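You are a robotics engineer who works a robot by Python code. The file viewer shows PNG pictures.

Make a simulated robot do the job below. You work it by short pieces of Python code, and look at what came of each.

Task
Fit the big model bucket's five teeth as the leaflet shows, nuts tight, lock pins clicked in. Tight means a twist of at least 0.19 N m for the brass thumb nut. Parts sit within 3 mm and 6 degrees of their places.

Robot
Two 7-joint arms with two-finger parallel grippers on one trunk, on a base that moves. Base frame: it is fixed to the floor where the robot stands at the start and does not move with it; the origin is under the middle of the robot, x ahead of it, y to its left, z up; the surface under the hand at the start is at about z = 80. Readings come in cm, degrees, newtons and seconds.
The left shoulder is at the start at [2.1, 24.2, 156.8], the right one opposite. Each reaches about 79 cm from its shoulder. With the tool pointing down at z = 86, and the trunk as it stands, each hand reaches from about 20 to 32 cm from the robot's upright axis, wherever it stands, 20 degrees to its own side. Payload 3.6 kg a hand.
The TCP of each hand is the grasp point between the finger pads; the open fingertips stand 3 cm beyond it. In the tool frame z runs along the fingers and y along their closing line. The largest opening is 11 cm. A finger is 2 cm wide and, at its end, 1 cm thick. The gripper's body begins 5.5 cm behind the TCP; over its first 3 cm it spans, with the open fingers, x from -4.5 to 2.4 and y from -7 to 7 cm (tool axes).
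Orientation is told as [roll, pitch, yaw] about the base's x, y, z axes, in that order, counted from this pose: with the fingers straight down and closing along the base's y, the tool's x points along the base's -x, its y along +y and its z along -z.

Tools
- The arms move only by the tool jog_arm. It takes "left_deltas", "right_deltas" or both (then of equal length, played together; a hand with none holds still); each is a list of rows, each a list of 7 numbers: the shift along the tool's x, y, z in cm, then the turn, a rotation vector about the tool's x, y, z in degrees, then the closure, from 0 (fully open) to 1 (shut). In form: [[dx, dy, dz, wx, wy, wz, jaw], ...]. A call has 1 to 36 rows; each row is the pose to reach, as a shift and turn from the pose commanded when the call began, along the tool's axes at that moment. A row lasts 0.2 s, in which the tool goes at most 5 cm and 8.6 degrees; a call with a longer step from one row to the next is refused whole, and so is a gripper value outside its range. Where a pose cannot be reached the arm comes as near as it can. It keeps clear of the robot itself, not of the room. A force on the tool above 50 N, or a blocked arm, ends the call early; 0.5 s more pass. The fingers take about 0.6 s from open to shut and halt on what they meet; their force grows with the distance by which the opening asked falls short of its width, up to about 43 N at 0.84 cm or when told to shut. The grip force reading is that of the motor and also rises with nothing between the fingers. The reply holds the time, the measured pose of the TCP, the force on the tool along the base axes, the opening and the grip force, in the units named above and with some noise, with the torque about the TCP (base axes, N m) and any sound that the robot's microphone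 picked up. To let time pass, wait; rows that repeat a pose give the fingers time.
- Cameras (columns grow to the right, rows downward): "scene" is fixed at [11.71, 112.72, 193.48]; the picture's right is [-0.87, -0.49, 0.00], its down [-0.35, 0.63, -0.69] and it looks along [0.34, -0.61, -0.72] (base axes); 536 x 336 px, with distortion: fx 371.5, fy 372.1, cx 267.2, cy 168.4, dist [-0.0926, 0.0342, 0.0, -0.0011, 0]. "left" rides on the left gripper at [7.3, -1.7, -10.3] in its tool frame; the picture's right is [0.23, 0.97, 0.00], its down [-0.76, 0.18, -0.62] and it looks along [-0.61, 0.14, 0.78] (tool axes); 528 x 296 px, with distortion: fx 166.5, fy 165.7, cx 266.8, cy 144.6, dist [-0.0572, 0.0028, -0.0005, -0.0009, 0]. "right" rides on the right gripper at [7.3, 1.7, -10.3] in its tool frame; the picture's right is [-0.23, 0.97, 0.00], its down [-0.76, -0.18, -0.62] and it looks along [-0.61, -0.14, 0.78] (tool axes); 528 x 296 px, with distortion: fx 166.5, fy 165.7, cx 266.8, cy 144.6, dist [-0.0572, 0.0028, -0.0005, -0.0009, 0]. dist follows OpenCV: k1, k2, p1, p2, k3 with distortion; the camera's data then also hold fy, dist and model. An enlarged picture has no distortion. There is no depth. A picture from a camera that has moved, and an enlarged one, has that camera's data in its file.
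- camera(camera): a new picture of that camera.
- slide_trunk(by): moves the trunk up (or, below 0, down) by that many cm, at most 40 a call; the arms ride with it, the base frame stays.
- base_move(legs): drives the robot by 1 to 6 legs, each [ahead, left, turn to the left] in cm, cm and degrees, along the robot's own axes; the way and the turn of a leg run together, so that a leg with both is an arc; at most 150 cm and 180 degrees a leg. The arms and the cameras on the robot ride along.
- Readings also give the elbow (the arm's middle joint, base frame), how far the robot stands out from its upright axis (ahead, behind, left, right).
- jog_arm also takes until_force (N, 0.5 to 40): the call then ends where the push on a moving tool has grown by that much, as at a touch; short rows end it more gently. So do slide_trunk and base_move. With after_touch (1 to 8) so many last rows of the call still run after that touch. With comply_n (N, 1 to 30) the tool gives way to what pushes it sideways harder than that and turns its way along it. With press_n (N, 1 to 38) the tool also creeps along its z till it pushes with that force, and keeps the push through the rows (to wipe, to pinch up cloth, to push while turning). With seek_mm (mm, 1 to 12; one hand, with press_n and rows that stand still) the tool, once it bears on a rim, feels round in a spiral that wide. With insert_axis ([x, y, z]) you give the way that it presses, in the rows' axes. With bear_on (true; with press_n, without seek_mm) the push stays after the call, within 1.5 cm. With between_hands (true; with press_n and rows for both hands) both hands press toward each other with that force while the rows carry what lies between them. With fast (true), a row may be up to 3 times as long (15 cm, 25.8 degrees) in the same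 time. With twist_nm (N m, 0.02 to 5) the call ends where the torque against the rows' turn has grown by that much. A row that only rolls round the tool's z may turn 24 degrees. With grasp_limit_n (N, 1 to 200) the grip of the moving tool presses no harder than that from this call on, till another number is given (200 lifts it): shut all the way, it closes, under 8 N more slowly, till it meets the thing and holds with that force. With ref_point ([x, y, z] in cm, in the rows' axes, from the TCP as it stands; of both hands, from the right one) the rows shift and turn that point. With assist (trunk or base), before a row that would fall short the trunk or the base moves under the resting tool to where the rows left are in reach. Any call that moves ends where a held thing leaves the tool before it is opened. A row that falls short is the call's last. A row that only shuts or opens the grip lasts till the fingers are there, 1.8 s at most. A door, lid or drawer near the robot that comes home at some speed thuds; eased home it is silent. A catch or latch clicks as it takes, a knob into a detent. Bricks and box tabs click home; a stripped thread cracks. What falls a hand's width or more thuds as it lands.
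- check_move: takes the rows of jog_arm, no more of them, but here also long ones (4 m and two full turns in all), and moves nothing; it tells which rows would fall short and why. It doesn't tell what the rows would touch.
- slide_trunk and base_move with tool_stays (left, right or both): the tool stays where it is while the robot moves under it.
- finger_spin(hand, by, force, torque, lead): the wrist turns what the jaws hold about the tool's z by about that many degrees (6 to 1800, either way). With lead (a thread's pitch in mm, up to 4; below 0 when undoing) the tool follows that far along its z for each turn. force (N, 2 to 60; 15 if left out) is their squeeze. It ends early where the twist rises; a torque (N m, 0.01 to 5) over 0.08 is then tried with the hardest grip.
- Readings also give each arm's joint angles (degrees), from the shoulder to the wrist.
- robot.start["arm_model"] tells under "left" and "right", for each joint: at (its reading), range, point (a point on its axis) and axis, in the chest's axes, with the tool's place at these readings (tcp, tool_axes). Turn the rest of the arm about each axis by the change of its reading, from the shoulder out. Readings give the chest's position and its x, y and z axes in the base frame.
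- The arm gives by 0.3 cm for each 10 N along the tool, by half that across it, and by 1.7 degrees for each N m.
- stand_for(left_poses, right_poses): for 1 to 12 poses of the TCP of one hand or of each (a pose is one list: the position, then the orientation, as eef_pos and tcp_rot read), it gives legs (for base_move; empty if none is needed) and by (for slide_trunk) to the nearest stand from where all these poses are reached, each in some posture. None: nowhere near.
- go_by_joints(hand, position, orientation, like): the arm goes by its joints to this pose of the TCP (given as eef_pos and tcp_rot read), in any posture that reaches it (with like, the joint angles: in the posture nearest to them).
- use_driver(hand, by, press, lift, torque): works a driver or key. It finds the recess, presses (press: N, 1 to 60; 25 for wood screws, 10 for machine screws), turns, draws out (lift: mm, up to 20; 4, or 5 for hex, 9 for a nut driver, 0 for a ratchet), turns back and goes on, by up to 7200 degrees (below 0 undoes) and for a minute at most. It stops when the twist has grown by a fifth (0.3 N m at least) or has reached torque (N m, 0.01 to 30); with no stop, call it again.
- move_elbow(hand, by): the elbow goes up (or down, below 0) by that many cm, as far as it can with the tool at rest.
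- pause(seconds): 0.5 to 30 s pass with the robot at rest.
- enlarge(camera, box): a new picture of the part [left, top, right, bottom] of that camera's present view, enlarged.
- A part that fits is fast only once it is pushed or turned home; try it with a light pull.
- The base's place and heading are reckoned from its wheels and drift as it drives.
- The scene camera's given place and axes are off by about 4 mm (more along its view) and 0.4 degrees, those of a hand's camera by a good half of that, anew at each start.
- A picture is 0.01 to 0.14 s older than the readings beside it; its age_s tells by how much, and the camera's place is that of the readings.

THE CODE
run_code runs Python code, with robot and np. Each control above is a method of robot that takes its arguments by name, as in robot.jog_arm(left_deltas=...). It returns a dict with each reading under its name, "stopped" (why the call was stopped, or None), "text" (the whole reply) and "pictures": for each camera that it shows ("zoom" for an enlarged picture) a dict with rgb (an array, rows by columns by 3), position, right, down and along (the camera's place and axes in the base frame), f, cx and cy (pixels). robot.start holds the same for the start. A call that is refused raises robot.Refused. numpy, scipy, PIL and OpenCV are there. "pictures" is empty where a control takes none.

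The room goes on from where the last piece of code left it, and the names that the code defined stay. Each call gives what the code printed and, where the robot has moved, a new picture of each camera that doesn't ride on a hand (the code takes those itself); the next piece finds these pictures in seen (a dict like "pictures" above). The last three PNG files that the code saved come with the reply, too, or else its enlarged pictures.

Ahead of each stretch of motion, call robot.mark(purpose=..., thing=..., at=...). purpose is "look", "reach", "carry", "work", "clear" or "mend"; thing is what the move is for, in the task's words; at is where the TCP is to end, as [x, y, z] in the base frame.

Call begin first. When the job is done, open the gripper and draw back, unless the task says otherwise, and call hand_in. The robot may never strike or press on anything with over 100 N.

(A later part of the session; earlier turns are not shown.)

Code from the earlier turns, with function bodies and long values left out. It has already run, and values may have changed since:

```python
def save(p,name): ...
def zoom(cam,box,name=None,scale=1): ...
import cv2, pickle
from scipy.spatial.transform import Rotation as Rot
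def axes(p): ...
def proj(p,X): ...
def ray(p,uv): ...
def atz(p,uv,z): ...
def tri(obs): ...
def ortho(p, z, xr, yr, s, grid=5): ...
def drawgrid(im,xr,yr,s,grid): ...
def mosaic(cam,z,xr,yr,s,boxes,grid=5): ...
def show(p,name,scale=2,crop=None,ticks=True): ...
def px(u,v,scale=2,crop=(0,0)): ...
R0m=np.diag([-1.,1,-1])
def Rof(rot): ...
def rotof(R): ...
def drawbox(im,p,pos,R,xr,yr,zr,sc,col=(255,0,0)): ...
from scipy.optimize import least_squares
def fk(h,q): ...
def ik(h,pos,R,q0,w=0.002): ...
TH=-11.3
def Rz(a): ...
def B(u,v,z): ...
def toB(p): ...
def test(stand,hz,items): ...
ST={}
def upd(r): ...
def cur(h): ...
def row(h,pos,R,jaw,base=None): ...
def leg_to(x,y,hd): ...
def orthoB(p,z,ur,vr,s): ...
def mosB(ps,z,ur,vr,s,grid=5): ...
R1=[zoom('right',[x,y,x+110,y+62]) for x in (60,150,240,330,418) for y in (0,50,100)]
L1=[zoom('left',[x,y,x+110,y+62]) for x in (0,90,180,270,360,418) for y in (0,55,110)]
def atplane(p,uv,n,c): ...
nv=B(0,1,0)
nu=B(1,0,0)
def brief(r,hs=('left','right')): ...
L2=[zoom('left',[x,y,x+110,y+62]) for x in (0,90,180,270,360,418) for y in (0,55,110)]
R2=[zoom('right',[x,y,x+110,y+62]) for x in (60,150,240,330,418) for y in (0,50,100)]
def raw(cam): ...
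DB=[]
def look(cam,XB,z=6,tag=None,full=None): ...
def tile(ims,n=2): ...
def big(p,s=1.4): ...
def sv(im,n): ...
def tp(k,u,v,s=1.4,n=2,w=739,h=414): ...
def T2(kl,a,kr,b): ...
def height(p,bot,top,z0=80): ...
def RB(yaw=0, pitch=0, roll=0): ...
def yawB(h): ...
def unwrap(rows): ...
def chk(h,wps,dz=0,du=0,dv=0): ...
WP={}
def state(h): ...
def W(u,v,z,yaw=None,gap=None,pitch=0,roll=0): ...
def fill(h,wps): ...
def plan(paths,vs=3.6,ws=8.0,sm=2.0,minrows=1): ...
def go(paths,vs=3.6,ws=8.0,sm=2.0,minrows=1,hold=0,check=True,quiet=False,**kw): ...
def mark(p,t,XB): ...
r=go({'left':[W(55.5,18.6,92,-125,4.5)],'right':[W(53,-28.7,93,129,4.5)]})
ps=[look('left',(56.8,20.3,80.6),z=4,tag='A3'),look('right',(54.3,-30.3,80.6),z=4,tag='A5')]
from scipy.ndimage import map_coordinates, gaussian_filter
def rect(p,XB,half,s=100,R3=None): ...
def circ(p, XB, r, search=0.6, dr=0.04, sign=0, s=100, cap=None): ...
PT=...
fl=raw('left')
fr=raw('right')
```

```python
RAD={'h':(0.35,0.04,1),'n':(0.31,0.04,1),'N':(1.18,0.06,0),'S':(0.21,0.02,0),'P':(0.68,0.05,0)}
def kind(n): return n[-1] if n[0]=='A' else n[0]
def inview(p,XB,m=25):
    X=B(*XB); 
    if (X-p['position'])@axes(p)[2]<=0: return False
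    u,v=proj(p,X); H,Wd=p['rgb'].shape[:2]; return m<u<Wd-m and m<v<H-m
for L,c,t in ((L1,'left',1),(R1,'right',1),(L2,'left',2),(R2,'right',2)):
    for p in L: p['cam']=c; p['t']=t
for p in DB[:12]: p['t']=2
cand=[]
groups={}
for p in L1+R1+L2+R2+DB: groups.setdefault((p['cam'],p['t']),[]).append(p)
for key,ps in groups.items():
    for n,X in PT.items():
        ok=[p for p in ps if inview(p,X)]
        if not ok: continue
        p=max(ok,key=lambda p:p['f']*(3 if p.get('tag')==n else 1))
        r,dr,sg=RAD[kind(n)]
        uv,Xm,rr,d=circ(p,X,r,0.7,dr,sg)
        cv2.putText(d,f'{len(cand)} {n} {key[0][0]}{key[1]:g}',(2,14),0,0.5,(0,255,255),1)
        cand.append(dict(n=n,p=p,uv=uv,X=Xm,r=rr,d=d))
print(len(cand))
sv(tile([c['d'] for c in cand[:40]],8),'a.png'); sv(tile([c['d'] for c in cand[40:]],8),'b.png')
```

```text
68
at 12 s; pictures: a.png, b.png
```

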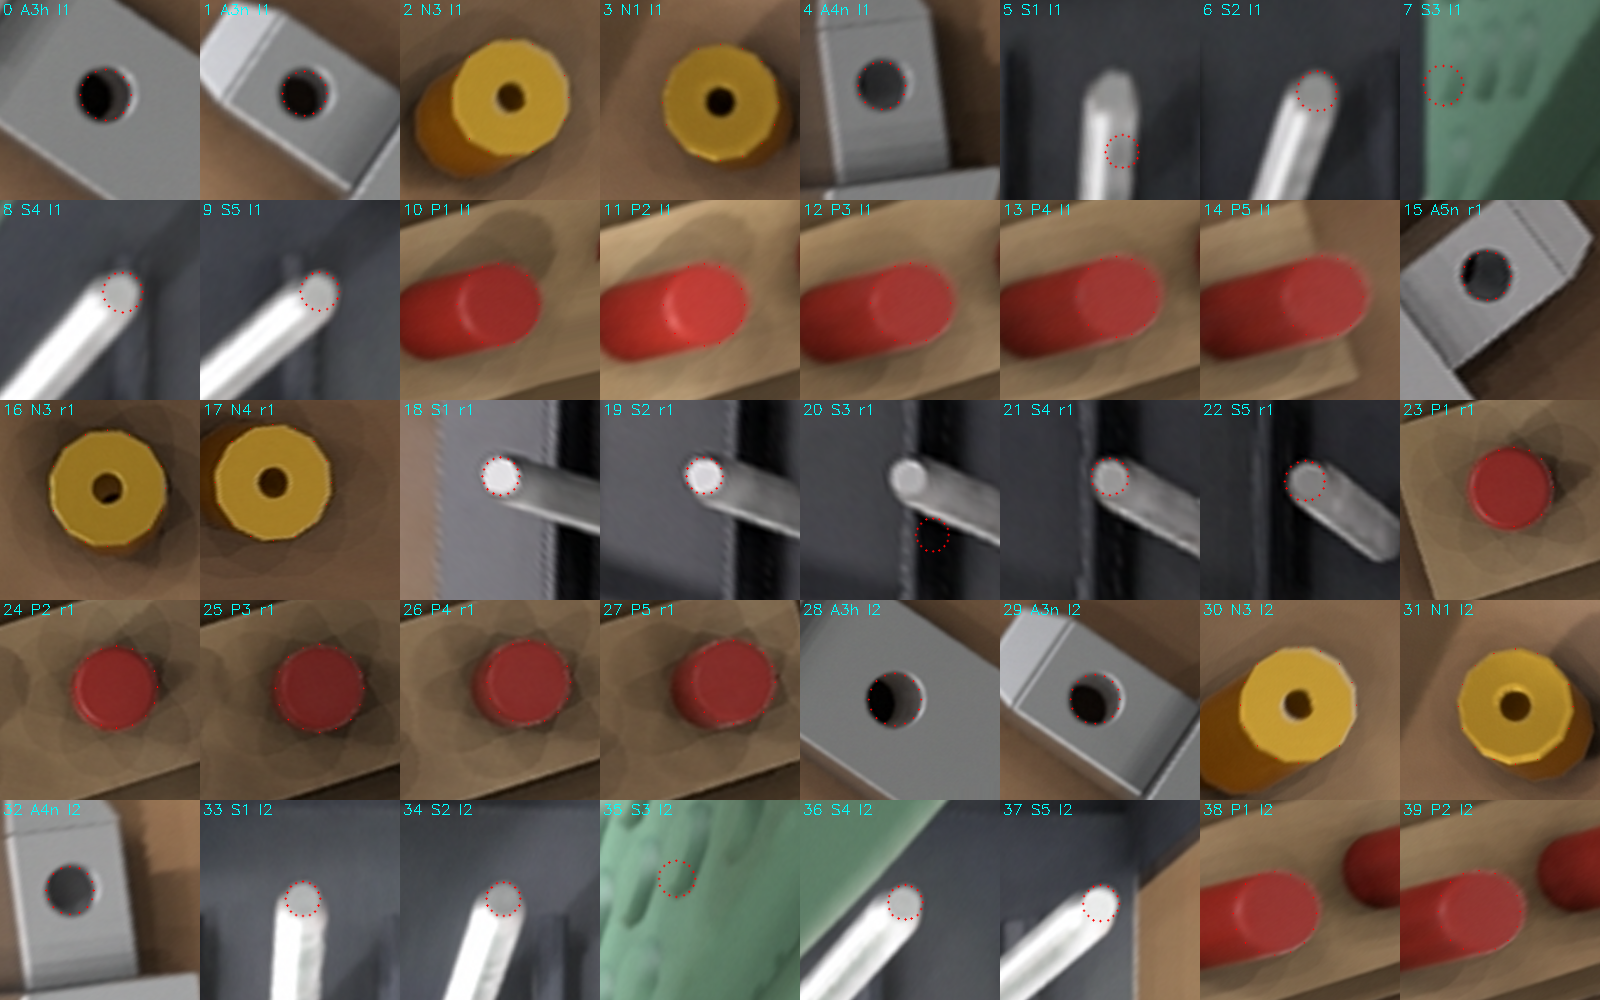

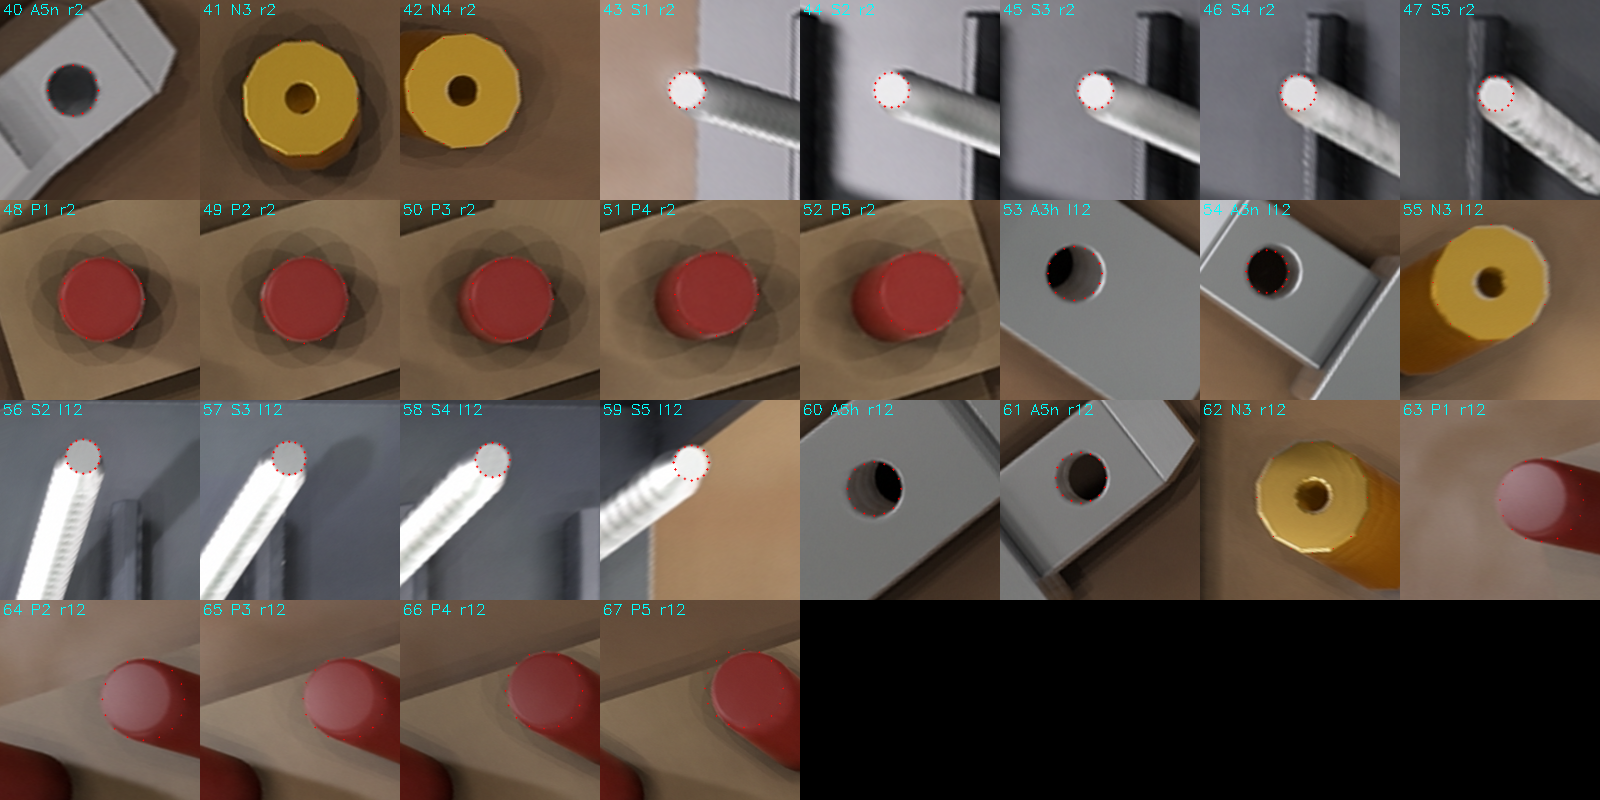

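```python
OBS=[]
for i,c in enumerate(cand):
    if i in (5,7,20,35,54,22): continue
    OBS.append(dict(n=c['n'],p=c['p'],uv=c['uv'],sig=0.08 if c['n'][0]=='P' else 0.025))
DEL={'left':np.zeros(6),'right':np.zeros(6)}
def corr(p,d=None,e=None):
    if p['cam'] not in DEL and d is None: return p
    d=DEL[p['cam']] if d is None else d
    if e is not None: d=d+e
    A=axes(p); q=dict(p); q['position']=np.asarray(p['position'])+d[:3]@A
    A2=Rot.from_rotvec(np.radians(d[3:])).as_matrix().T@A
    q['right'],q['down'],q['along']=A2; q['cam']='done_'+p['cam']; return q
def BA(OBS,verbose=True,extra=None):
    names=sorted({o['n'] for o in OBS}); views=sorted({(o['p']['cam'],o['p']['t']) for o in OBS})
    pre=[]
    for o in OBS:
        p=o['p']; A=axes(p); pre.append((names.index(o['n']),views.index((p['cam'],p['t'])),0 if p['cam']=='left' else 1,A,np.asarray(p['position']),np.array([(o['uv'][0]-p['cx'])/p['f'],(o['uv'][1]-p['cy'])/p['f'],1]),o['sig']))
    I=np.array([a[0] for a in pre]);V=np.array([a[1] for a in pre]);C=np.array([a[2] for a in pre]);AA=np.array([a[3] for a in pre]);PP=np.array([a[4] for a in pre]);DD=np.array([a[5] for a in pre]);SG=np.array([a[6] for a in pre])
    DD/=np.linalg.norm(DD,axis=1)[:,None]
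    X0=np.array([PT[n] for n in names],float); nv=len(views)
    def res(x):
        d=x[:12].reshape(2,6)[C]+x[12:12+6*nv].reshape(nv,6)[V]; X=x[12+6*nv:].reshape(-1,3)[I]@Rz(TH).T
        c=np.einsum('nij,nj->ni',AA,X-PP)-d[:,:3]; dr=Rot.from_rotvec(np.radians(d[:,3:])).apply(DD)
        return c-dr*np.sum(c*dr,1)[:,None]
    def f(x):
        X=x[12+6*nv:].reshape(-1,3)
        r=[(res(x)/SG[:,None]).ravel(),(x[:12].reshape(2,6)/[.2,.2,.3,.25,.25,.25]).ravel(),(x[12:12+6*nv].reshape(nv,6)/[.025,.025,.025,.05,.05,.05]).ravel(),((X-X0)/1.5).ravel()]
        if extra: r.append(extra(dict(zip(names,X)),x[:12].reshape(2,6)))
        return np.concatenate(r)
    s=least_squares(f,np.r_[DEL['left'],DEL['right'],np.zeros(6*nv),X0.ravel()],loss='soft_l1',f_scale=2)
    sd=np.sqrt(np.diag(np.linalg.inv(s.jac.T@s.jac)))
    DEL['left'],DEL['right']=s.x[:6].copy(),s.x[6:12].copy(); X=s.x[12+6*nv:].reshape(-1,3); SD=sd[12+6*nv:].reshape(-1,3)
    e=np.linalg.norm(res(s.x),axis=1)
    for n,x in zip(names,X): PT[n]=x.tolist()
    print('dL',DEL['left'],sd[:6]);print('dR',DEL['right'],sd[6:12]); print('rms',np.sqrt((e**2).mean()).round(3),'worst',[(OBS[i]['n'],OBS[i]['p']['cam'][0],OBS[i]['p']['t'],e[i].round(2)) for i in np.argsort(-e)[:5]])
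    if verbose:
        for n,x,s_ in zip(names,X,SD): print(n,x,s_)
    return s
s=BA(OBS)
print(s.x[12:12+36].reshape(-1,6))
for p in (DB[0],DB[6],DB[14],DB[-1]):
    pos,R=p['pose']; print(p['cam'],R.T@(p['position']-pos), (axes(p)@R).round(4).tolist())
```

```text
dL [ 0.05  0.12  0.22 -0.09 -0.12  0.07] [0.04 0.11 0.14 0.11 0.07 0.06]
dR [ 0.08  0.07  0.06  0.07 -0.14  0.02] [0.09 0.12 0.15 0.16 0.12 0.08]
rms 0.02 worst [('P5', 'r', 12.0, np.float64(0.06)), ('P5', 'r', 1, np.float64(0.05)), ('P5', 'l', 1, np.float64(0.05)), ('P1', 'r', 1, np.float64(0.05)), ('P2', 'r', 2, np.float64(0.04))]
A3h [55.78 18.74 81.21] [0.03 0.06 0.28]
A3n [58.39 22.51 81.28] [0.08 0.09 0.62]
A4n [57.15  3.82 81.31] [0.04 0.15 0.26]
A5h [ 53.11 -28.35  81.2 ] [0.2  0.46 1.42]
A5n [ 55.92 -31.92  81.23] [0.05 0.05 0.19]
N1 [65.73 40.12 81.65] [0.11 0.11 0.32]
N3 [74.49 -4.68 81.72] [0.04 0.05 0.17]
N4 [ 58.08 -37.56  81.92] [0.06 0.18 0.31]
P1 [62.74 -7.7  83.09] [0.05 0.06 0.18]
P2 [ 63.85 -11.18  83.11] [0.05 0.06 0.18]
P3 [ 64.95 -14.69  83.13] [0.05 0.06 0.18]
P4 [ 66.06 -18.22  83.17] [0.06 0.06 0.19]
P5 [ 67.17 -21.71  83.2 ] [0.06 0.06 0.19]
S1 [73.75 25.92 86.39] [0.09 0.04 0.18]
S2 [73.69 20.73 86.38] [0.08 0.04 0.18]
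S3 [73.61 15.53 86.38] [0.07 0.05 0.17]
S4 [73.55 10.33 86.36] [0.06 0.05 0.17]
S5 [73.48  5.15 86.36] [0.05 0.06 0.17]
[[ 0.03 -0.01  0.    0.03  0.07  0.04]
 [-0.02  0.02 -0.01 -0.04 -0.05 -0.03]
 [-0.   -0.01  0.01 -0.   -0.02 -0.01]
 [ 0.02 -0.03 -0.    0.11  0.06  0.02]
 [-0.02  0.03  0.01 -0.08 -0.02 -0.03]
 [ 0.    0.   -0.01 -0.01 -0.04  0.02]]
left [  7.29  -1.55 -10.27] [[0.2269, 0.9739, -0.0002], [-0.7626, 0.1775, -0.622], [-0.6058, 0.1413, 0.783]]
right [  7.37   1.84 -10.42] [[-0.2258, 0.9742, 0.0008], [-0.7637, -0.1765, -0.621], [-0.6048, -0.1408, 0.7838]]
left [  7.56  -1.73 -10.28] [[0.227, 0.9739, 0.0006], [-0.7596, 0.1774, -0.6257], [-0.6095, 0.1416, 0.7801]]
right [  7.25   1.7  -10.36] [[-0.2275, 0.9738, 0.0009], [-0.7603, -0.177, -0.625], [-0.6084, -0.1428, 0.7806]]
at 12 s; pictures: none, as the robot has not moved
```

```python
for i in range(3):
    for h in ('left','right'):
        p=raw(h); print(h,p['position'].tolist(),p['along'].tolist(),p['right'].tolist())
print(ST['left_eef_pos'],ST['left_tcp_rot'],ST['right_eef_pos'],ST['right_tcp_rot'])
for i in range(2):
    r=upd(robot.pause(seconds=0.5)); print(r['t'],ST['left_eef_pos'],ST['left_tcp_rot'],ST['right_eef_pos'],ST['right_tcp_rot'],ST['chest position'],ST['chest axes'],ST['left_wrist_force'],ST['right_wrist_force'])
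    for h in ('left','right'):
        p=raw(h); pos,R=cur(h); print(h,p['position'].tolist(),R.T@(p['position']-pos),(axes(p)@R).round(4).tolist())
```

```text
left [62.41, 13.75, 102.27] [-0.3446, -0.5203, -0.7814] [0.8351, -0.5502, -0.0019]
right [48.2, -45.89, 103.29] [-0.1619, 0.6064, -0.7785] [-0.9662, -0.258, -0.0001]
left [62.41, 13.75, 102.27] [-0.3446, -0.5203, -0.7814] [0.8351, -0.5502, -0.0019]
right [48.2, -45.89, 103.29] [-0.1619, 0.6064, -0.7785] [-0.9662, -0.258, -0.0001]
left [62.41, 13.75, 102.27] [-0.3446, -0.5203, -0.7814] [0.8351, -0.5502, -0.0019]
right [48.2, -45.89, 103.29] [-0.1619, 0.6064, -0.7785] [-0.9662, -0.258, -0.0001]
[58.12, 7.32, 91.97] [-0.1, 0.1, -136.5] [46.27, -38.66, 92.96] [0.0, -0.2, 118.1]
12.5 [58.12, 7.33, 91.96] [-0.1, 0.1, -136.5] [46.27, -38.64, 93.0] [0.0, -0.2, 118.1] [25.8, 12.14, 143.03] [[0.9807, -0.1948, -0.0166], [0.1949, 0.9808, 0.0001], [0.0163, -0.0034, 0.9999]] [0.6, 1.0, 0.1] [-0.4, 0.2, 0.1]
left [62.41, 13.76, 102.26] [  7.56  -1.73 -10.28] [[0.2272, 0.9738, 0.0007], [-0.7597, 0.1777, -0.6255], [-0.6093, 0.1417, 0.7802]]
right [48.2, -45.87, 103.33] [  7.25   1.7  -10.36] [[-0.2274, 0.9738, 0.0008], [-0.7601, -0.177, -0.6253], [-0.6087, -0.1428, 0.7804]]
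13.0 [58.12, 7.33, 91.96] [-0.1, 0.1, -136.5] [46.27, -38.65, 93.01] [0.0, -0.2, 118.1] [25.8, 12.14, 143.03] [[0.9807, -0.1948, -0.0166], [0.1949, 0.9808, 0.0001], [0.0163, -0.0034, 0.9999]] [-0.1, -0.3, 1.1] [0.1, -0.1, -0.3]
left [62.41, 13.77, 102.26] [  7.56  -1.74 -10.28] [[0.2273, 0.9738, 0.0008], [-0.7596, 0.1778, -0.6256], [-0.6094, 0.1416, 0.7802]]
right [48.2, -45.88, 103.33] [  7.25   1.7  -10.35] [[-0.2276, 0.9738, 0.0008], [-0.7602, -0.1771, -0.6251], [-0.6086, -0.1429, 0.7805]]
at 13 s; pictures: scene
```

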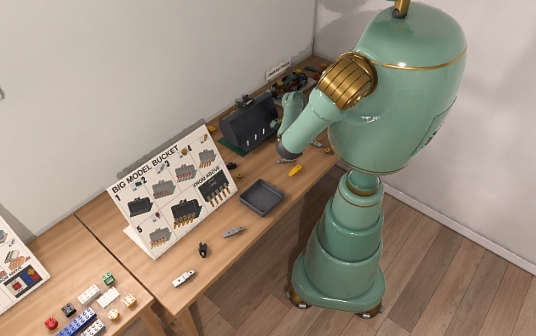

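```python
def mk(h):
    s_=1 if h=='left' else -1
    A=np.array([[0.227*s_,0.9739,0],[-0.761,0.1774*s_,-0.624],[-0.6077,0.1416*s_,0.7815]]); U,S_,Vt=np.linalg.svd(A)
    return np.array([7.35,-1.72*s_,-10.32]),U@Vt
MOUNT={h:mk(h) for h in ('left','right')}
def toolof(p):
    h=p['cam'].replace('done_',''); c,A=MOUNT[h]; R=axes(p).T@A; return np.asarray(p['position'])-R@c,R
def cur_read(h): return np.array(ST[h+'_eef_pos'],float),Rof(ST[h+'_tcp_rot'])
_C={}
def cur(h):
    if _C.get(h,(None,))[0]!=ST['t']:
        p=dict(raw(h)); p['cam']=h; _C[h]=(ST['t'],toolof(p))
    return _C[h][1]
def lookT(h,XT,z=5,tag=None):
    pos,R=cur(h); return look(h,toB(pos+R@np.asarray(XT,float)),z=z,tag=tag)
def planeview(p,o,a,b,ar,br,s=100,grid=0.5):
    # picture of the world plane o + i*a + j*b ; columns: a rising, rows: b rising
    I,J=np.meshgrid(np.arange(ar[0],ar[1],1/s),np.arange(br[0],br[1],1/s))
    uv=proj(corr(p),o+I[...,None]*a+J[...,None]*b).astype(np.float32)
    im=np.ascontiguousarray(cv2.remap(p['rgb'].astype(np.uint8),uv[...,0],uv[...,1],cv2.INTER_CUBIC))
    if grid:
        for i in np.arange(np.ceil(ar[0]/grid)*grid,ar[1],grid):
            for j in np.arange(np.ceil(br[0]/grid)*grid,br[1],grid):
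                c=(int(round((i-ar[0])*s)),int(round((j-br[0])*s))); whole=abs(i-round(i))<1e-6 and abs(j-round(j))<1e-6
                cv2.drawMarker(im,c,(0,255,255) if whole else (255,0,255),cv2.MARKER_CROSS,7 if whole else 3,1)
        for i in np.arange(np.ceil(ar[0]),ar[1]): cv2.putText(im,'%g'%i,(int((i-ar[0])*s)-6,12),0,0.45,(255,255,0),1)
        for j in np.arange(np.ceil(br[0]),br[1]): cv2.putText(im,'%g'%j,(2,int((j-br[0])*s)+4),0,0.45,(255,255,0),1)
    return im
ims=[];im2=[]
for h in ('left','right'):
    p=lookT(h,[0.5,0,1.5],z=3.5); pos,R=cur(h); print(h,toB(pos),toB(cur_read(h)[0]),state(h))
    ims.append(planeview(p,pos+R[:,0]*1.0,R[:,1],R[:,2],(-4.5,4.5),(-2,4),80))
    im2.append(planeview(p,pos+R[:,2]*3.0,R[:,1],R[:,0],(-4.5,4.5),(-2.5,2),80))
sv(tile(ims+im2),'a.png')
```

```text
left [55.65 18.74 91.94] [55.56 18.58 91.96] [  55.65   18.74   91.94 -125.18    0.11    0.05    0.59]
right [ 52.9  -28.73  93.05] [ 52.95 -28.83  93.01] [ 52.9  -28.73  93.05 129.37   0.12   0.25   0.59]
at 13 s; pictures: a.png
```

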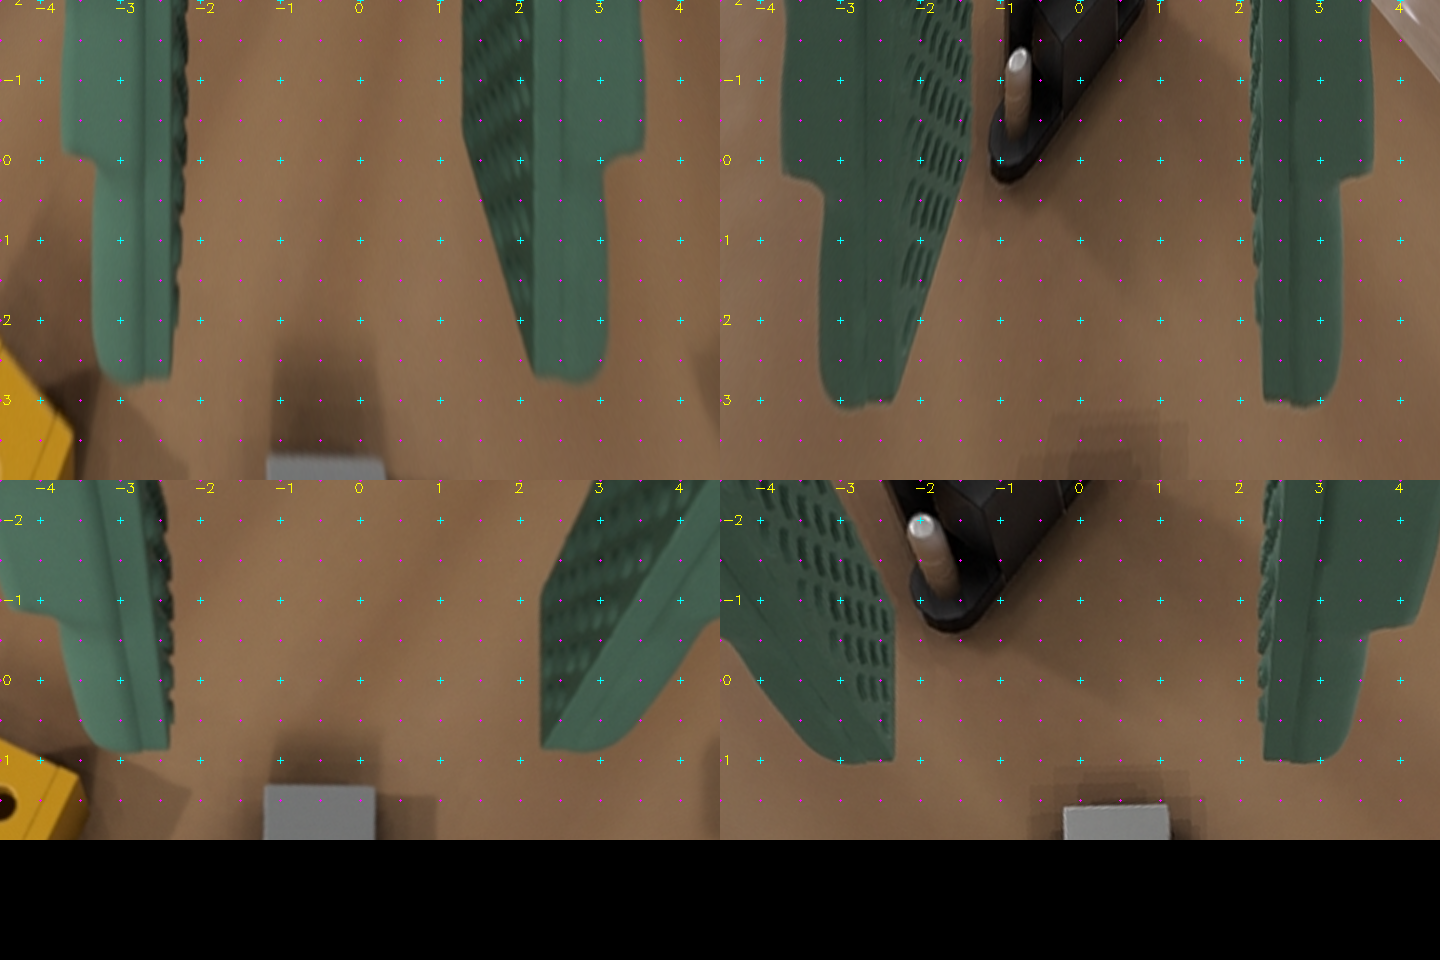

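```python
r=upd(robot.slide_trunk(by=-19.5,tool_stays='both')); brief(r); print(state('left'),state('right'),ST['chest axes'])
```

```text
t 16.4 stopped None | chest [ 26.33  17.01 123.44] 
  left B [55.57 18.56 91.88] rot [0.0, 0.1, -136.5] F(B) [ 0.27  0.67 -0.3 ] T(B) [-0.03  0.03  0.  ] open 4.46 grip 0.2 
     q [47.9, 11.9, -66.1, 114.3, 111.9, -153.1, 21.5] elbow [ 49.98  44.88 100.7 ]
  right B [ 52.86 -28.75  93.05] rot [-0.1, -0.1, 118.0] F(B) [-0.45  0.22  0.1 ] T(B) [-0.03  0.    0.01] open 4.52 grip 0.1 
     q [-4.8, 40.6, 25.1, 121.0, 154.3, 163.6, -19.4] elbow [ 26.43 -28.4  100.39]
[  55.56   18.66   92.12 -125.24    0.      0.17    0.59] [ 52.95 -28.66  93.02 129.23   0.05  -0.07   0.59] [[0.975, -0.1937, -0.1086], [0.1949, 0.9808, 0.0003], [0.1065, -0.0214, 0.9941]]
at 16 s; pictures: scene
```

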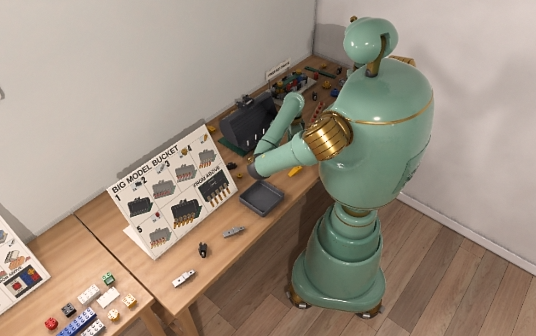

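```python
RAD['h']=(0.35,0.03,1); RAD['n']=(0.33,0.03,1)
def meas(h,names,z=8,search=0.5,add=True,out='a.png',sig=0.025):
    full=raw(h); ds=[]; res={}
    for n in names:
        p=look(h,PT[n],z=z,tag=n,full=full); q=corr(p); r,dr,sg=RAD[kind(n)]
        uv,Xm,rr,d=circ(q,PT[n],r,search,dr,sg); cv2.putText(d,f'{n} {h[0]}',(2,14),0,0.5,(0,255,255),1); ds.append(d)
        print(h,n,Xm,'diff',Xm-np.array(PT[n]),'r',round(rr,3)); res[n]=Xm
        if add: OBS.append(dict(n=n,p=p,uv=uv,sig=sig))
    return res,ds
a,d1=meas('left',['A3h','A3n','S2','S3','S4','S5','N3']); b,d2=meas('right',['A5h','A5n','N3'])
sv(tile(d1+d2,5),'a.png')
p=look('left',(56.8,20.3,81),z=3.6); X=B(*a['A3h']); ax=B(*(a['A3n']-a['A3h'])); ax[2]=0; ax/=np.linalg.norm(ax); sd=np.cross([0,0,1],ax)
sv(planeview(p,X,ax,-sd,(-3,7),(-2,2),130),'b.png'); print(np.degrees(np.arctan2(*toB(ax)[[1,0]])))
```

```text
left A3h [55.69 18.68 81.21] diff [-0.09 -0.06  0.  ] r 0.358
left A3n [58.3  22.47 81.28] diff [-0.09 -0.05  0.  ] r 0.315
left S2 [73.8  20.63 86.38] diff [ 0.11 -0.1   0.  ] r 0.2
left S3 [73.7  15.39 86.38] diff [ 0.09 -0.14  0.  ] r 0.2
left S4 [73.61 10.14 86.36] diff [ 0.06 -0.19  0.  ] r 0.205
left S5 [73.52  4.93 86.36] diff [ 0.05 -0.22  0.  ] r 0.205
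left N3 [74.5  -4.88 81.72] diff [ 0.01 -0.21  0.  ] r 1.24
right A5h [ 53.13 -28.37  81.2 ] diff [ 0.02 -0.02  0.  ] r 0.358
right A5n [ 55.95 -31.95  81.23] diff [ 0.03 -0.04  0.  ] r 0.315
right N3 [74.43 -4.87 81.72] diff [-0.06 -0.2   0.  ] r 1.195
55.33200701386978
at 16 s; pictures: a.png, b.png
```

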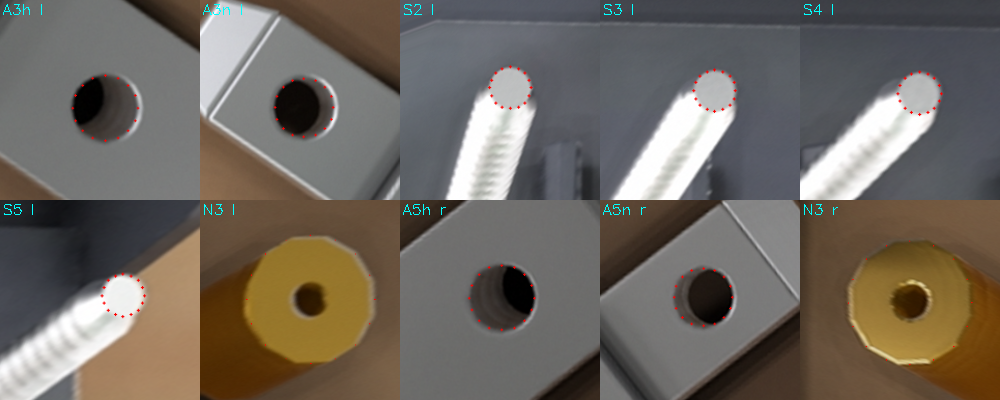

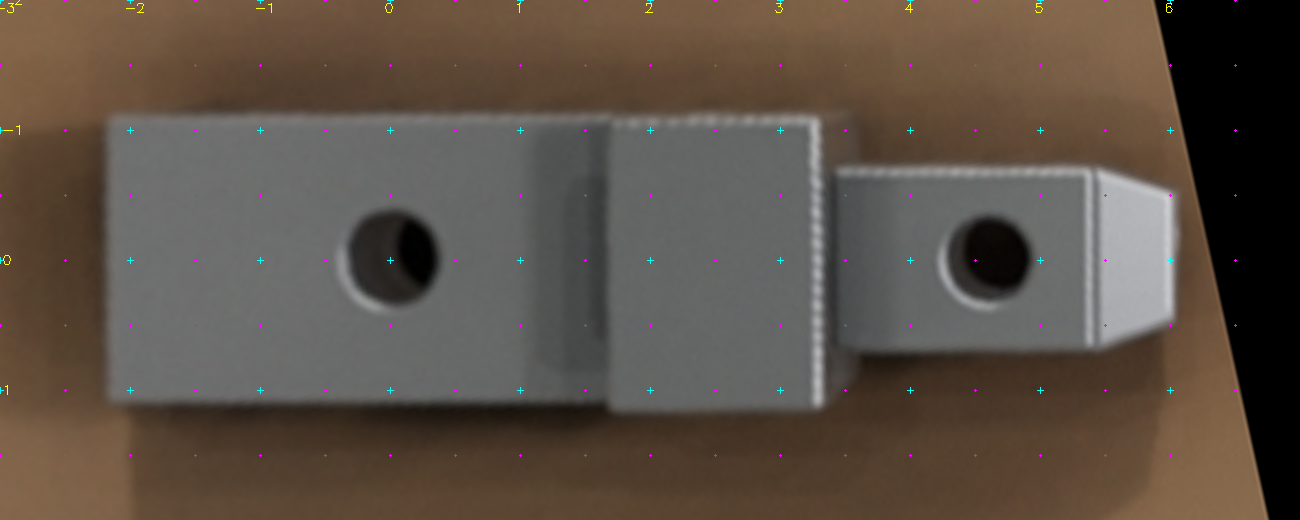

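```python
def grip(h,jaw=1.0,n=2,**kw):
    r=upd(robot.jog_arm(**{h+'_deltas':[[0,0,0,0,0,0,jaw]]*n},**kw)); WP[h][6]=jaw; brief(r,[h]); return r
mark('reach','tooth adapter',(55.69,18.68,83.42))
r=go({'left':[W(55.69,18.68,87,55.33-180,4.0),W(55.69,18.68,83.42,None,3.6)]},vs=2.2,sm=2.5)
print(state('left'))
p=lookT('left',[2,0,2.3],z=3); sv(big(p,2),'a.png')
```

```text
7 rows t 18.4 stopped None | chest [ 26.28  17.02 123.49] left joints allow a turn about the tool's z of: [170.0, -190.0]
  left B [55.74 18.6  83.18] rot [0.1, -0.2, -136.0] F(B) [ 0.37  0.18 -0.7 ] T(B) [ 0.04 -0.03  0.01] open 3.69 grip 0.1 
     q [38.4, 12.7, -67.6, 104.8, 83.1, -130.7, -4.2] elbow [45.73 45.49 97.49]
[  55.68   18.53   83.19 -124.67    0.03   -0.15    0.67]
at 18 s; pictures: scene, a.png
```

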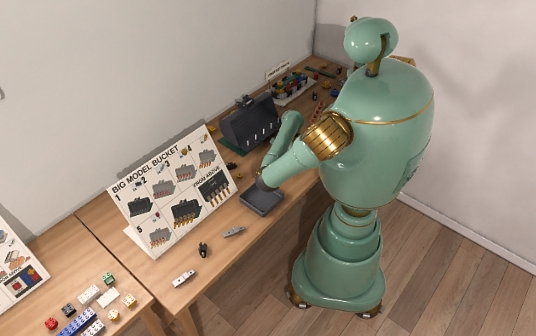

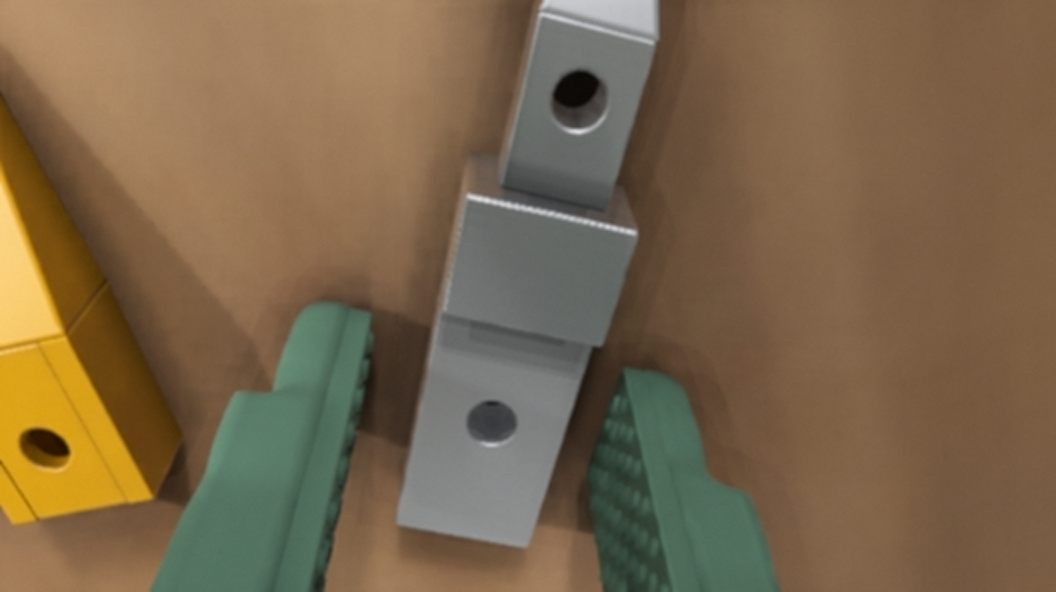

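```python
cur=cur_read
POSE={('left',1):(np.array([66.04,16.26,111.82]),Rof([0,-0.1,-11.2])),('right',1):(np.array([66.36,-24.25,118.53]),Rof([0,-0.1,-11.4])),
('left',2):DB[0]['pose'],('right',2):DB[6]['pose'],('left',12.0):DB[14]['pose'],('right',12.0):DB[29]['pose'],
('left',16.4):(B(55.57,18.56,91.88),Rof([0,0.1,-136.5])),('right',16.4):(B(52.86,-28.75,93.05),Rof([-0.1,-0.1,118.0])),('left',18.4):cur_read('left')}
print(DB[29]['cam'],DB[29]['t'])
a,d1=meas('left',['A3h','A3n']); sv(tile(d1),'a.png')
OBS[-1]['sig']=OBS[-2]['sig']=0.02
print('--- given camera places'); PT0=dict(PT); s=BA(OBS,False); print('cost',s.cost); print(s.x[12:12+54].reshape(-1,6))
def repose(p,pose):
    c,A=MOUNT[p['cam']]; pos,R=pose; q=dict(p); q['position']=pos+R@c; q['right'],q['down'],q['along']=A@R.T; return q
OBS2=[dict(o,p=repose(o['p'],POSE[(o['p']['cam'],o['p']['t'])])) for o in OBS]
print('--- TCP readings'); s=BA(OBS2,True); print('cost',s.cost); print(s.x[12:12+54].reshape(-1,6))
```

```text
right 12.0
left A3h [55.71 18.56 81.21] diff [-0.06 -0.18  0.  ] r 0.365
left A3n [58.29 22.28 81.28] diff [-0.1  -0.23  0.  ] r 0.322
--- given camera places
dL [ 0.05  0.04  0.22 -0.19 -0.13  0.01] [0.03 0.11 0.13 0.1  0.06 0.06]
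dR [ 0.11  0.08  0.03  0.04 -0.17 -0.03] [0.09 0.12 0.15 0.16 0.11 0.08]
rms 0.021 worst [('P5', 'r', 1, np.float64(0.06)), ('P5', 'r', 12.0, np.float64(0.06)), ('P5', 'l', 1, np.float64(0.06)), ('P1', 'r', 1, np.float64(0.05)), ('P4', 'r', 12.0, np.float64(0.04))]
cost 29.24478903959882
[[ 0.04 -0.01 -0.    0.04  0.05  0.06]
 [-0.04  0.03 -0.01 -0.04 -0.07 -0.03]
 [ 0.    0.05  0.   -0.03 -0.01  0.03]
 [ 0.01 -0.02  0.03  0.    0.03 -0.06]
 [-0.02 -0.03 -0.01  0.02 -0.01 -0.01]
 [ 0.02 -0.03 -0.    0.12  0.06  0.02]
 [-0.02  0.03  0.01 -0.08 -0.02 -0.03]
 [-0.01 -0.01 -0.    0.02 -0.03  0.04]
 [ 0.01  0.01 -0.01 -0.03 -0.01 -0.03]]
--- TCP readings
dL [ 0.04  0.11  0.16 -0.16  0.    0.  ] [0.03 0.11 0.14 0.09 0.06 0.06]
dR [ 0.08 -0.08 -0.15 -0.29 -0.04 -0.06] [0.09 0.12 0.15 0.16 0.11 0.08]
rms 0.021 worst [('P5', 'r', 12.0, np.float64(0.07)), ('P5', 'r', 1, np.float64(0.06)), ('P4', 'r', 12.0, np.float64(0.05)), ('P1', 'r', 1, np.float64(0.04)), ('P4', 'r', 1, np.float64(0.04))]
A3h [55.75 18.59 81.13] [0.03 0.04 0.2 ]
A3n [58.35 22.39 81.33] [0.03 0.04 0.29]
A4n [57.16  3.75 81.4 ] [0.03 0.14 0.26]
A5h [ 53.07 -28.4   80.83] [0.21 0.46 1.4 ]
A5n [ 55.95 -32.08  81.04] [0.05 0.04 0.18]
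N1 [65.57 39.95 81.93] [0.1  0.11 0.32]
N3 [74.51 -4.74 81.8 ] [0.04 0.05 0.17]
N4 [ 58.12 -37.76  81.72] [0.06 0.18 0.31]
P1 [62.76 -7.76 83.15] [0.05 0.06 0.18]
P2 [ 63.88 -11.25  83.16] [0.05 0.06 0.18]
P3 [ 64.99 -14.76  83.15] [0.05 0.06 0.18]
P4 [ 66.11 -18.3   83.17] [0.05 0.06 0.18]
P5 [ 67.23 -21.8   83.18] [0.06 0.06 0.19]
S1 [73.71 25.83 86.47] [0.09 0.04 0.18]
S2 [73.64 20.64 86.46] [0.07 0.03 0.17]
S3 [73.58 15.45 86.45] [0.06 0.04 0.17]
S4 [73.51 10.26 86.45] [0.05 0.05 0.17]
S5 [73.46  5.08 86.44] [0.05 0.05 0.17]
cost 15.692555875497902
[[ 0.01  0.01  0.01 -0.03  0.02  0.02]
 [-0.01 -0.01 -0.01  0.02 -0.02 -0.02]
 [ 0.01 -0.02  0.02  0.02 -0.01 -0.01]
 [ 0.    0.02 -0.02 -0.01  0.02  0.02]
 [-0.01  0.   -0.   -0.   -0.01 -0.  ]
 [ 0.01 -0.    0.02 -0.02  0.05 -0.  ]
 [-0.01  0.   -0.01  0.02 -0.01 -0.02]
 [ 0.02  0.03 -0.01 -0.06 -0.03  0.  ]
 [-0.02 -0.03  0.    0.05 -0.01  0.02]]
at 18 s; pictures: a.png
```

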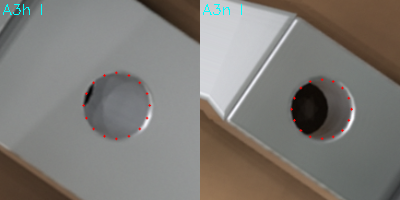

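```python
OBS=OBS2
_look=look
def look(cam,XB,z=6,tag=None,full=None):
    p=_look(cam,XB,z,tag,full)
    if cam!='scene': p=repose(p,cur(cam)); DB[-1]=p
    return p
def fingerview(h):
    p=lookT(h,[0.3,0,2.5],z=4.5); pos,R=cur(h)
    return planeview(p,pos+R[:,2]*3.0,R[:,1],R[:,0],(-3.5,3.5),(-2,1.6),110)
sv(tile([fingerview('left'),fingerview('right')]),'a.png'); print(ST['left_opening'],ST['right_opening'])
```

```text
3.69 4.52
at 18 s; pictures: a.png
```

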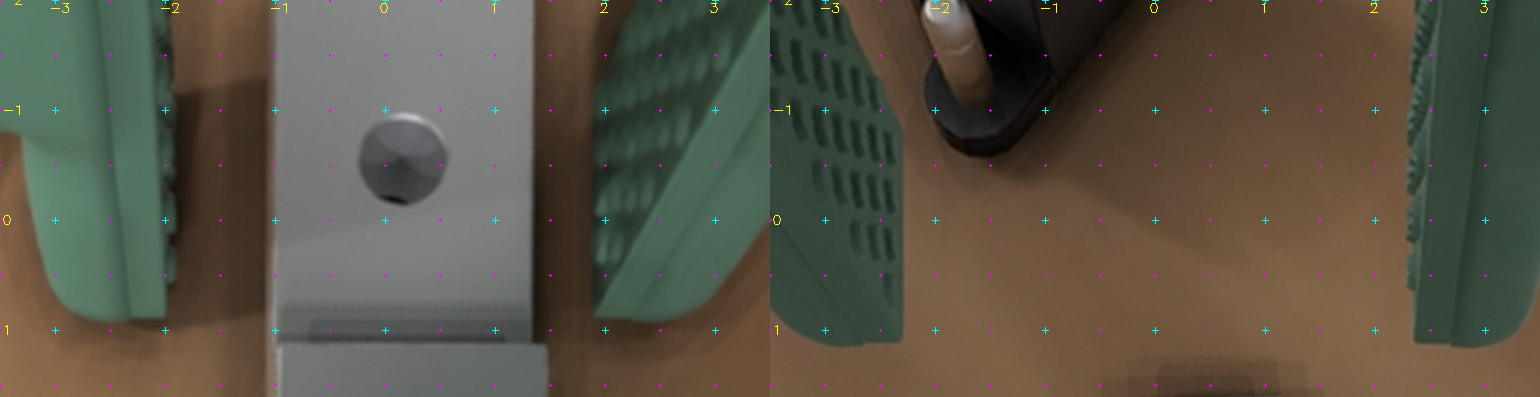

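```python
r=go({'left':[W(55.74,18.6,83.45,55.5-180,3.0)]},sm=0,check=False,quiet=True)
r=grip('left',1.0,1)
def inhand(h,r0,guess,search=0.4,sg=1,dr=0.03,z=7):
    # circle on a held part, in a plane square to the tool; guess in tool axes
    pos,R=cur(h); XB=toB(pos+R@np.asarray(guess,float)); p=look(h,XB,z=z)
    uv,Xm,rr,d=circ(corr(p),XB,r0,search,dr,sg); return R.T@(B(*Xm)-pos),rr,d
pos,R=cur('left'); zt=pos[2]-81.15
a=inhand('left',0.36,[0,0,zt]); b=inhand('left',0.33,[4.6,0,zt-0.1]); print(a[:2],b[:2]); sv(tile([a[2],b[2]]),'a.png')
```

```text
t 19.5 stopped None | chest [ 26.26  17.14 123.51] left joints allow a turn about the tool's z of: [170.0, -180.0]
  left B [55.67 18.65 83.51] rot [-0.1, -0.2, -135.5] F(B) [-0.98 -0.2   0.  ] T(B) [-0.    0.01  0.04] open 2.08 grip 42.7 
     q [38.7, 12.6, -67.6, 105.0, 83.9, -131.3, -3.0] elbow [45.92 45.63 97.71]
(array([-0.02, -0.04,  2.36]), np.float64(0.3675)) (array([4.59, 0.01, 2.26]), np.float64(0.3225))
at 20 s; pictures: scene, a.png
```

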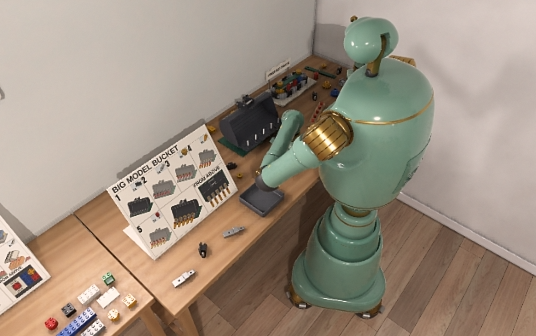

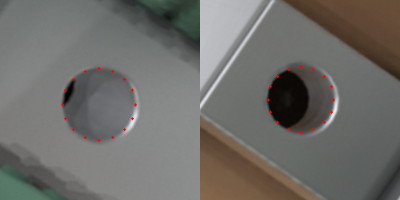

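```python
mark('carry','tooth adapter onto the middle stud',(73.58,15.45,87.2))
r=go({'left':[W(55.9,18.6,87.5,-118),W(69,16.3,91.3,-25),W(73.56,15.49,90.7,-0.1)]})
a,d1=meas('left',['S1','S2','S4','S5'],add=True,sig=0.02)
h1=inhand('left',0.36,[0,0,2.36]); h2=inhand('left',0.33,[4.6,0,2.26]); print(h1[:2],h2[:2])
sv(tile(d1+[h1[2],h2[2]],6),'a.png'); sv(big(lookT('left',[1.5,0,4],z=2),2),'b.png')
```

```text
18 rows t 23.5 stopped None | chest [ 26.28  17.14 123.51] left joints allow a turn about the tool's z of: [260.0, -80.0]
  left B [73.51 15.34 90.85] rot [-0.1, -0.2, -11.5] F(B) [-0.88 -0.18 -0.5 ] T(B) [ 0.02 -0.02 -0.03] open 2.08 grip 43.7 
     q [62.6, -2.1, -60.3, 65.0, 88.4, -122.5, 96.3] elbow [ 54.99  37.47 107.49]
left S1 [73.87 25.82 86.47] diff [ 0.17 -0.01  0.  ] r 0.205
left S2 [73.83 20.6  86.46] diff [ 0.19 -0.04  0.  ] r 0.205
left S4 [73.71 10.12 86.45] diff [ 0.19 -0.14  0.  ] r 0.2
left S5 [73.65  4.86 86.44] diff [ 0.19 -0.22  0.  ] r 0.205
(array([-0.01, -0.04,  2.36]), np.float64(0.36)) (array([4.61, 0.  , 2.26]), np.float64(0.3375))
at 23 s; pictures: scene, a.png, b.png
```

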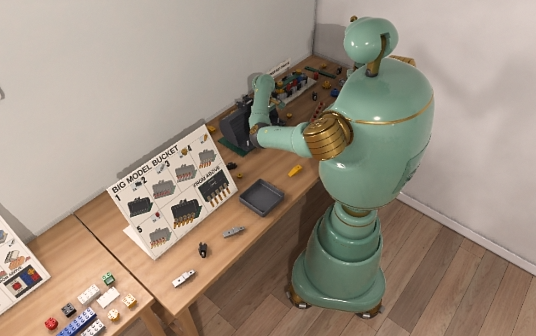

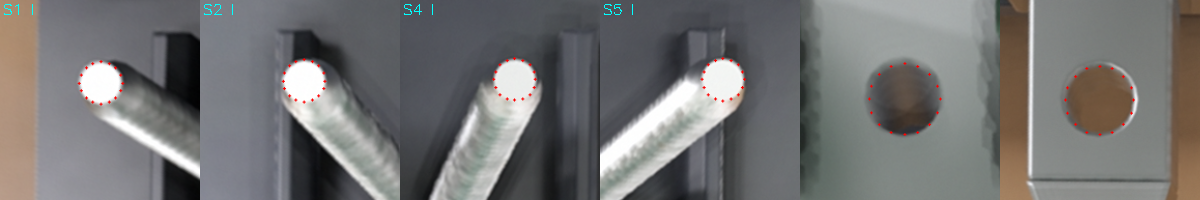

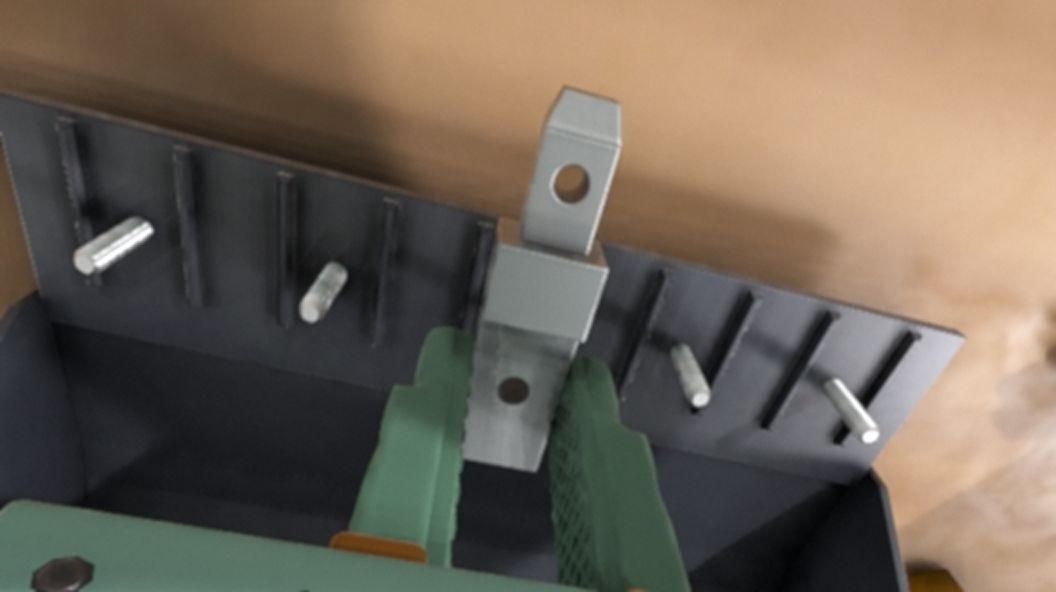

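```python
def studfit(h,names,z=8,pitch=5.19,show_=True):
    full=raw(h); obs=[]; ds=[]
    for n in names:
        p=look(h,PT[n],z=z,tag=n,full=full); q=corr(p)
        uv,Xm,rr,d=circ(q,PT[n],0.205,0.5,0.01,0); cv2.putText(d,n,(2,14),0,0.5,(0,255,255),1); ds.append(d); obs.append((int(n[1]),q,uv))
    def pts(x): return {k:np.array([x[0]+(3-k)*pitch*np.sin(np.radians(x[3])),x[1]+(3-k)*pitch*np.cos(np.radians(x[3])),x[2]]) for k in range(1,6)}
    def f(x):
        P=pts(x); r=[]
        for k,q,uv in obs:
            o,d=ray(q,uv); c=B(*P[k])-o; r+=list((c-d*(c@d))/0.01)
        return np.r_[r,(x[2]-86.52)/0.15,(x[3]-0.64)/0.15]
    s=least_squares(f,[*PT['S3'],0.6]); P=pts(s.x); print('studs',s.x,'res',np.abs(s.fun[:-2]).max().round(1)*0.01)
    return P,s.x[3],ds
def downto(h,u,v,z0,z1,yaw,step=0.25,F=5,pitch=0,roll=0,**kw):
    jaw=WP[h][6]; R=RB(yaw,pitch,roll); p=toB(cur(h)[0]); n0=max(1,int(np.ceil(np.linalg.norm(p-[u,v,z0])/0.45)))
    P=[p+(np.array([u,v,z0])-p)*k/n0 for k in range(1,n0+1)]+[np.array([u,v,z]) for z in np.linspace(z0,z1,int(np.ceil(abs(z0-z1)/step))+1)[1:]]
    rows=[row(h,B(*x),R,jaw) for x in P]
    r=upd(robot.jog_arm(**{h+'_deltas':rows},until_force=F,**kw)); WP[h][:6]=[u,v,z1,yaw,pitch,roll]; brief(r,[h]); return r
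P,ang,ds=studfit('left',['S1','S2','S4','S5'])
t=P[3]-np.array([0.01,-0.04,0]); print(t)
r=downto('left',t[0],t[1],90.45,87.0,-0.1)
sv(big(lookT('left',[1.5,0,3],z=2.5),2),'b.png')
```

```text
studs [73.69 15.34 86.6   0.64] res 0.005
[73.68 15.38 86.6 ]
t 26.7 stopped None | chest [ 26.25  17.14 123.52] left joints allow a turn about the tool's z of: [260.0, -80.0]
  left B [73.59 15.48 87.1 ] rot [0.2, 0.0, -11.5] F(B) [ 1.27 -0.26  2.  ] T(B) [-0.02  0.02 -0.02] open 2.08 grip 43.4 
     q [60.4, -3.5, -61.3, 59.3, 82.1, -115.0, 89.5] elbow [ 54.08  36.83 106.38]
at 27 s; pictures: scene, b.png
```

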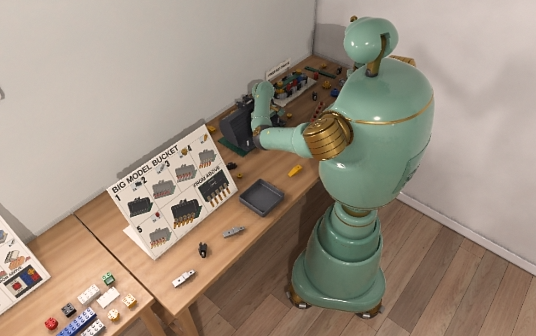

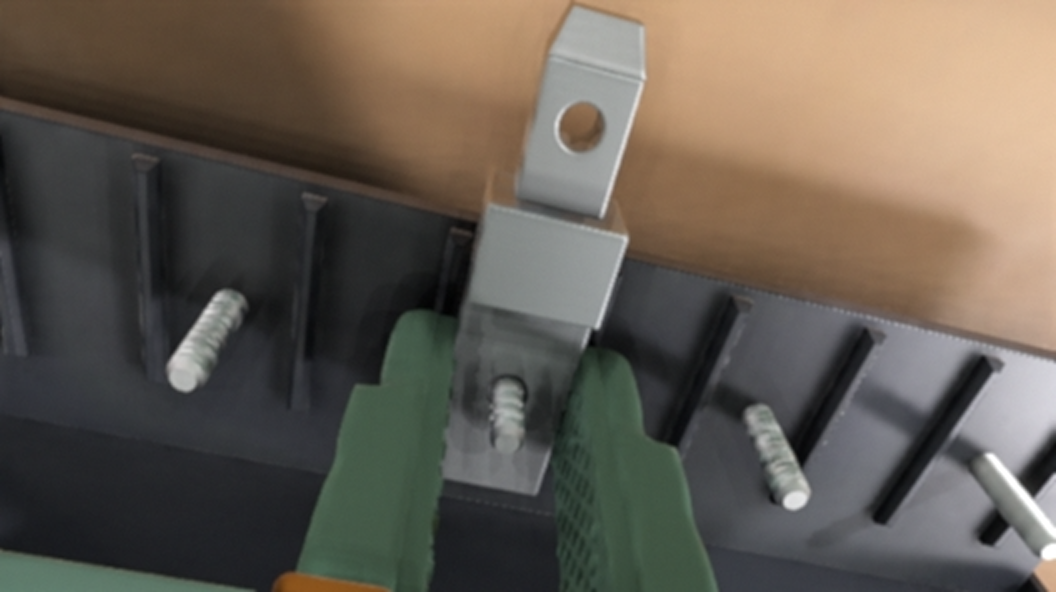

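```python
P,ang,ds=studfit('left',['S1','S2','S3','S4','S5'])
h1=inhand('left',0.33,[4.6,0,2.26]); print(h1[:2])
sv(tile(ds+[h1[2]],6),'a.png')
p=lookT('left',[1,4,3.5],z=3); q=corr(p)
sv(tile([planeview(p,B(P[2][0],P[2][1],z),-nv,-nu,(-2.5,3),(-3,3),110) for z in (83.7,83.9,84.1)],3),'b.png')
print(PT.keys())
```

```text
studs [73.58 15.43 86.47  0.56] res 0.01
(array([4.61, 0.01, 2.26]), np.float64(0.345))
dict_keys(['A3h', 'A3n', 'A5h', 'A5n', 'N3', 'N1', 'N4', 'A4n', 'S1', 'S2', 'S3', 'S4', 'S5', 'P1', 'P2', 'P3', 'P4', 'P5'])
at 27 s; pictures: a.png, b.png
```

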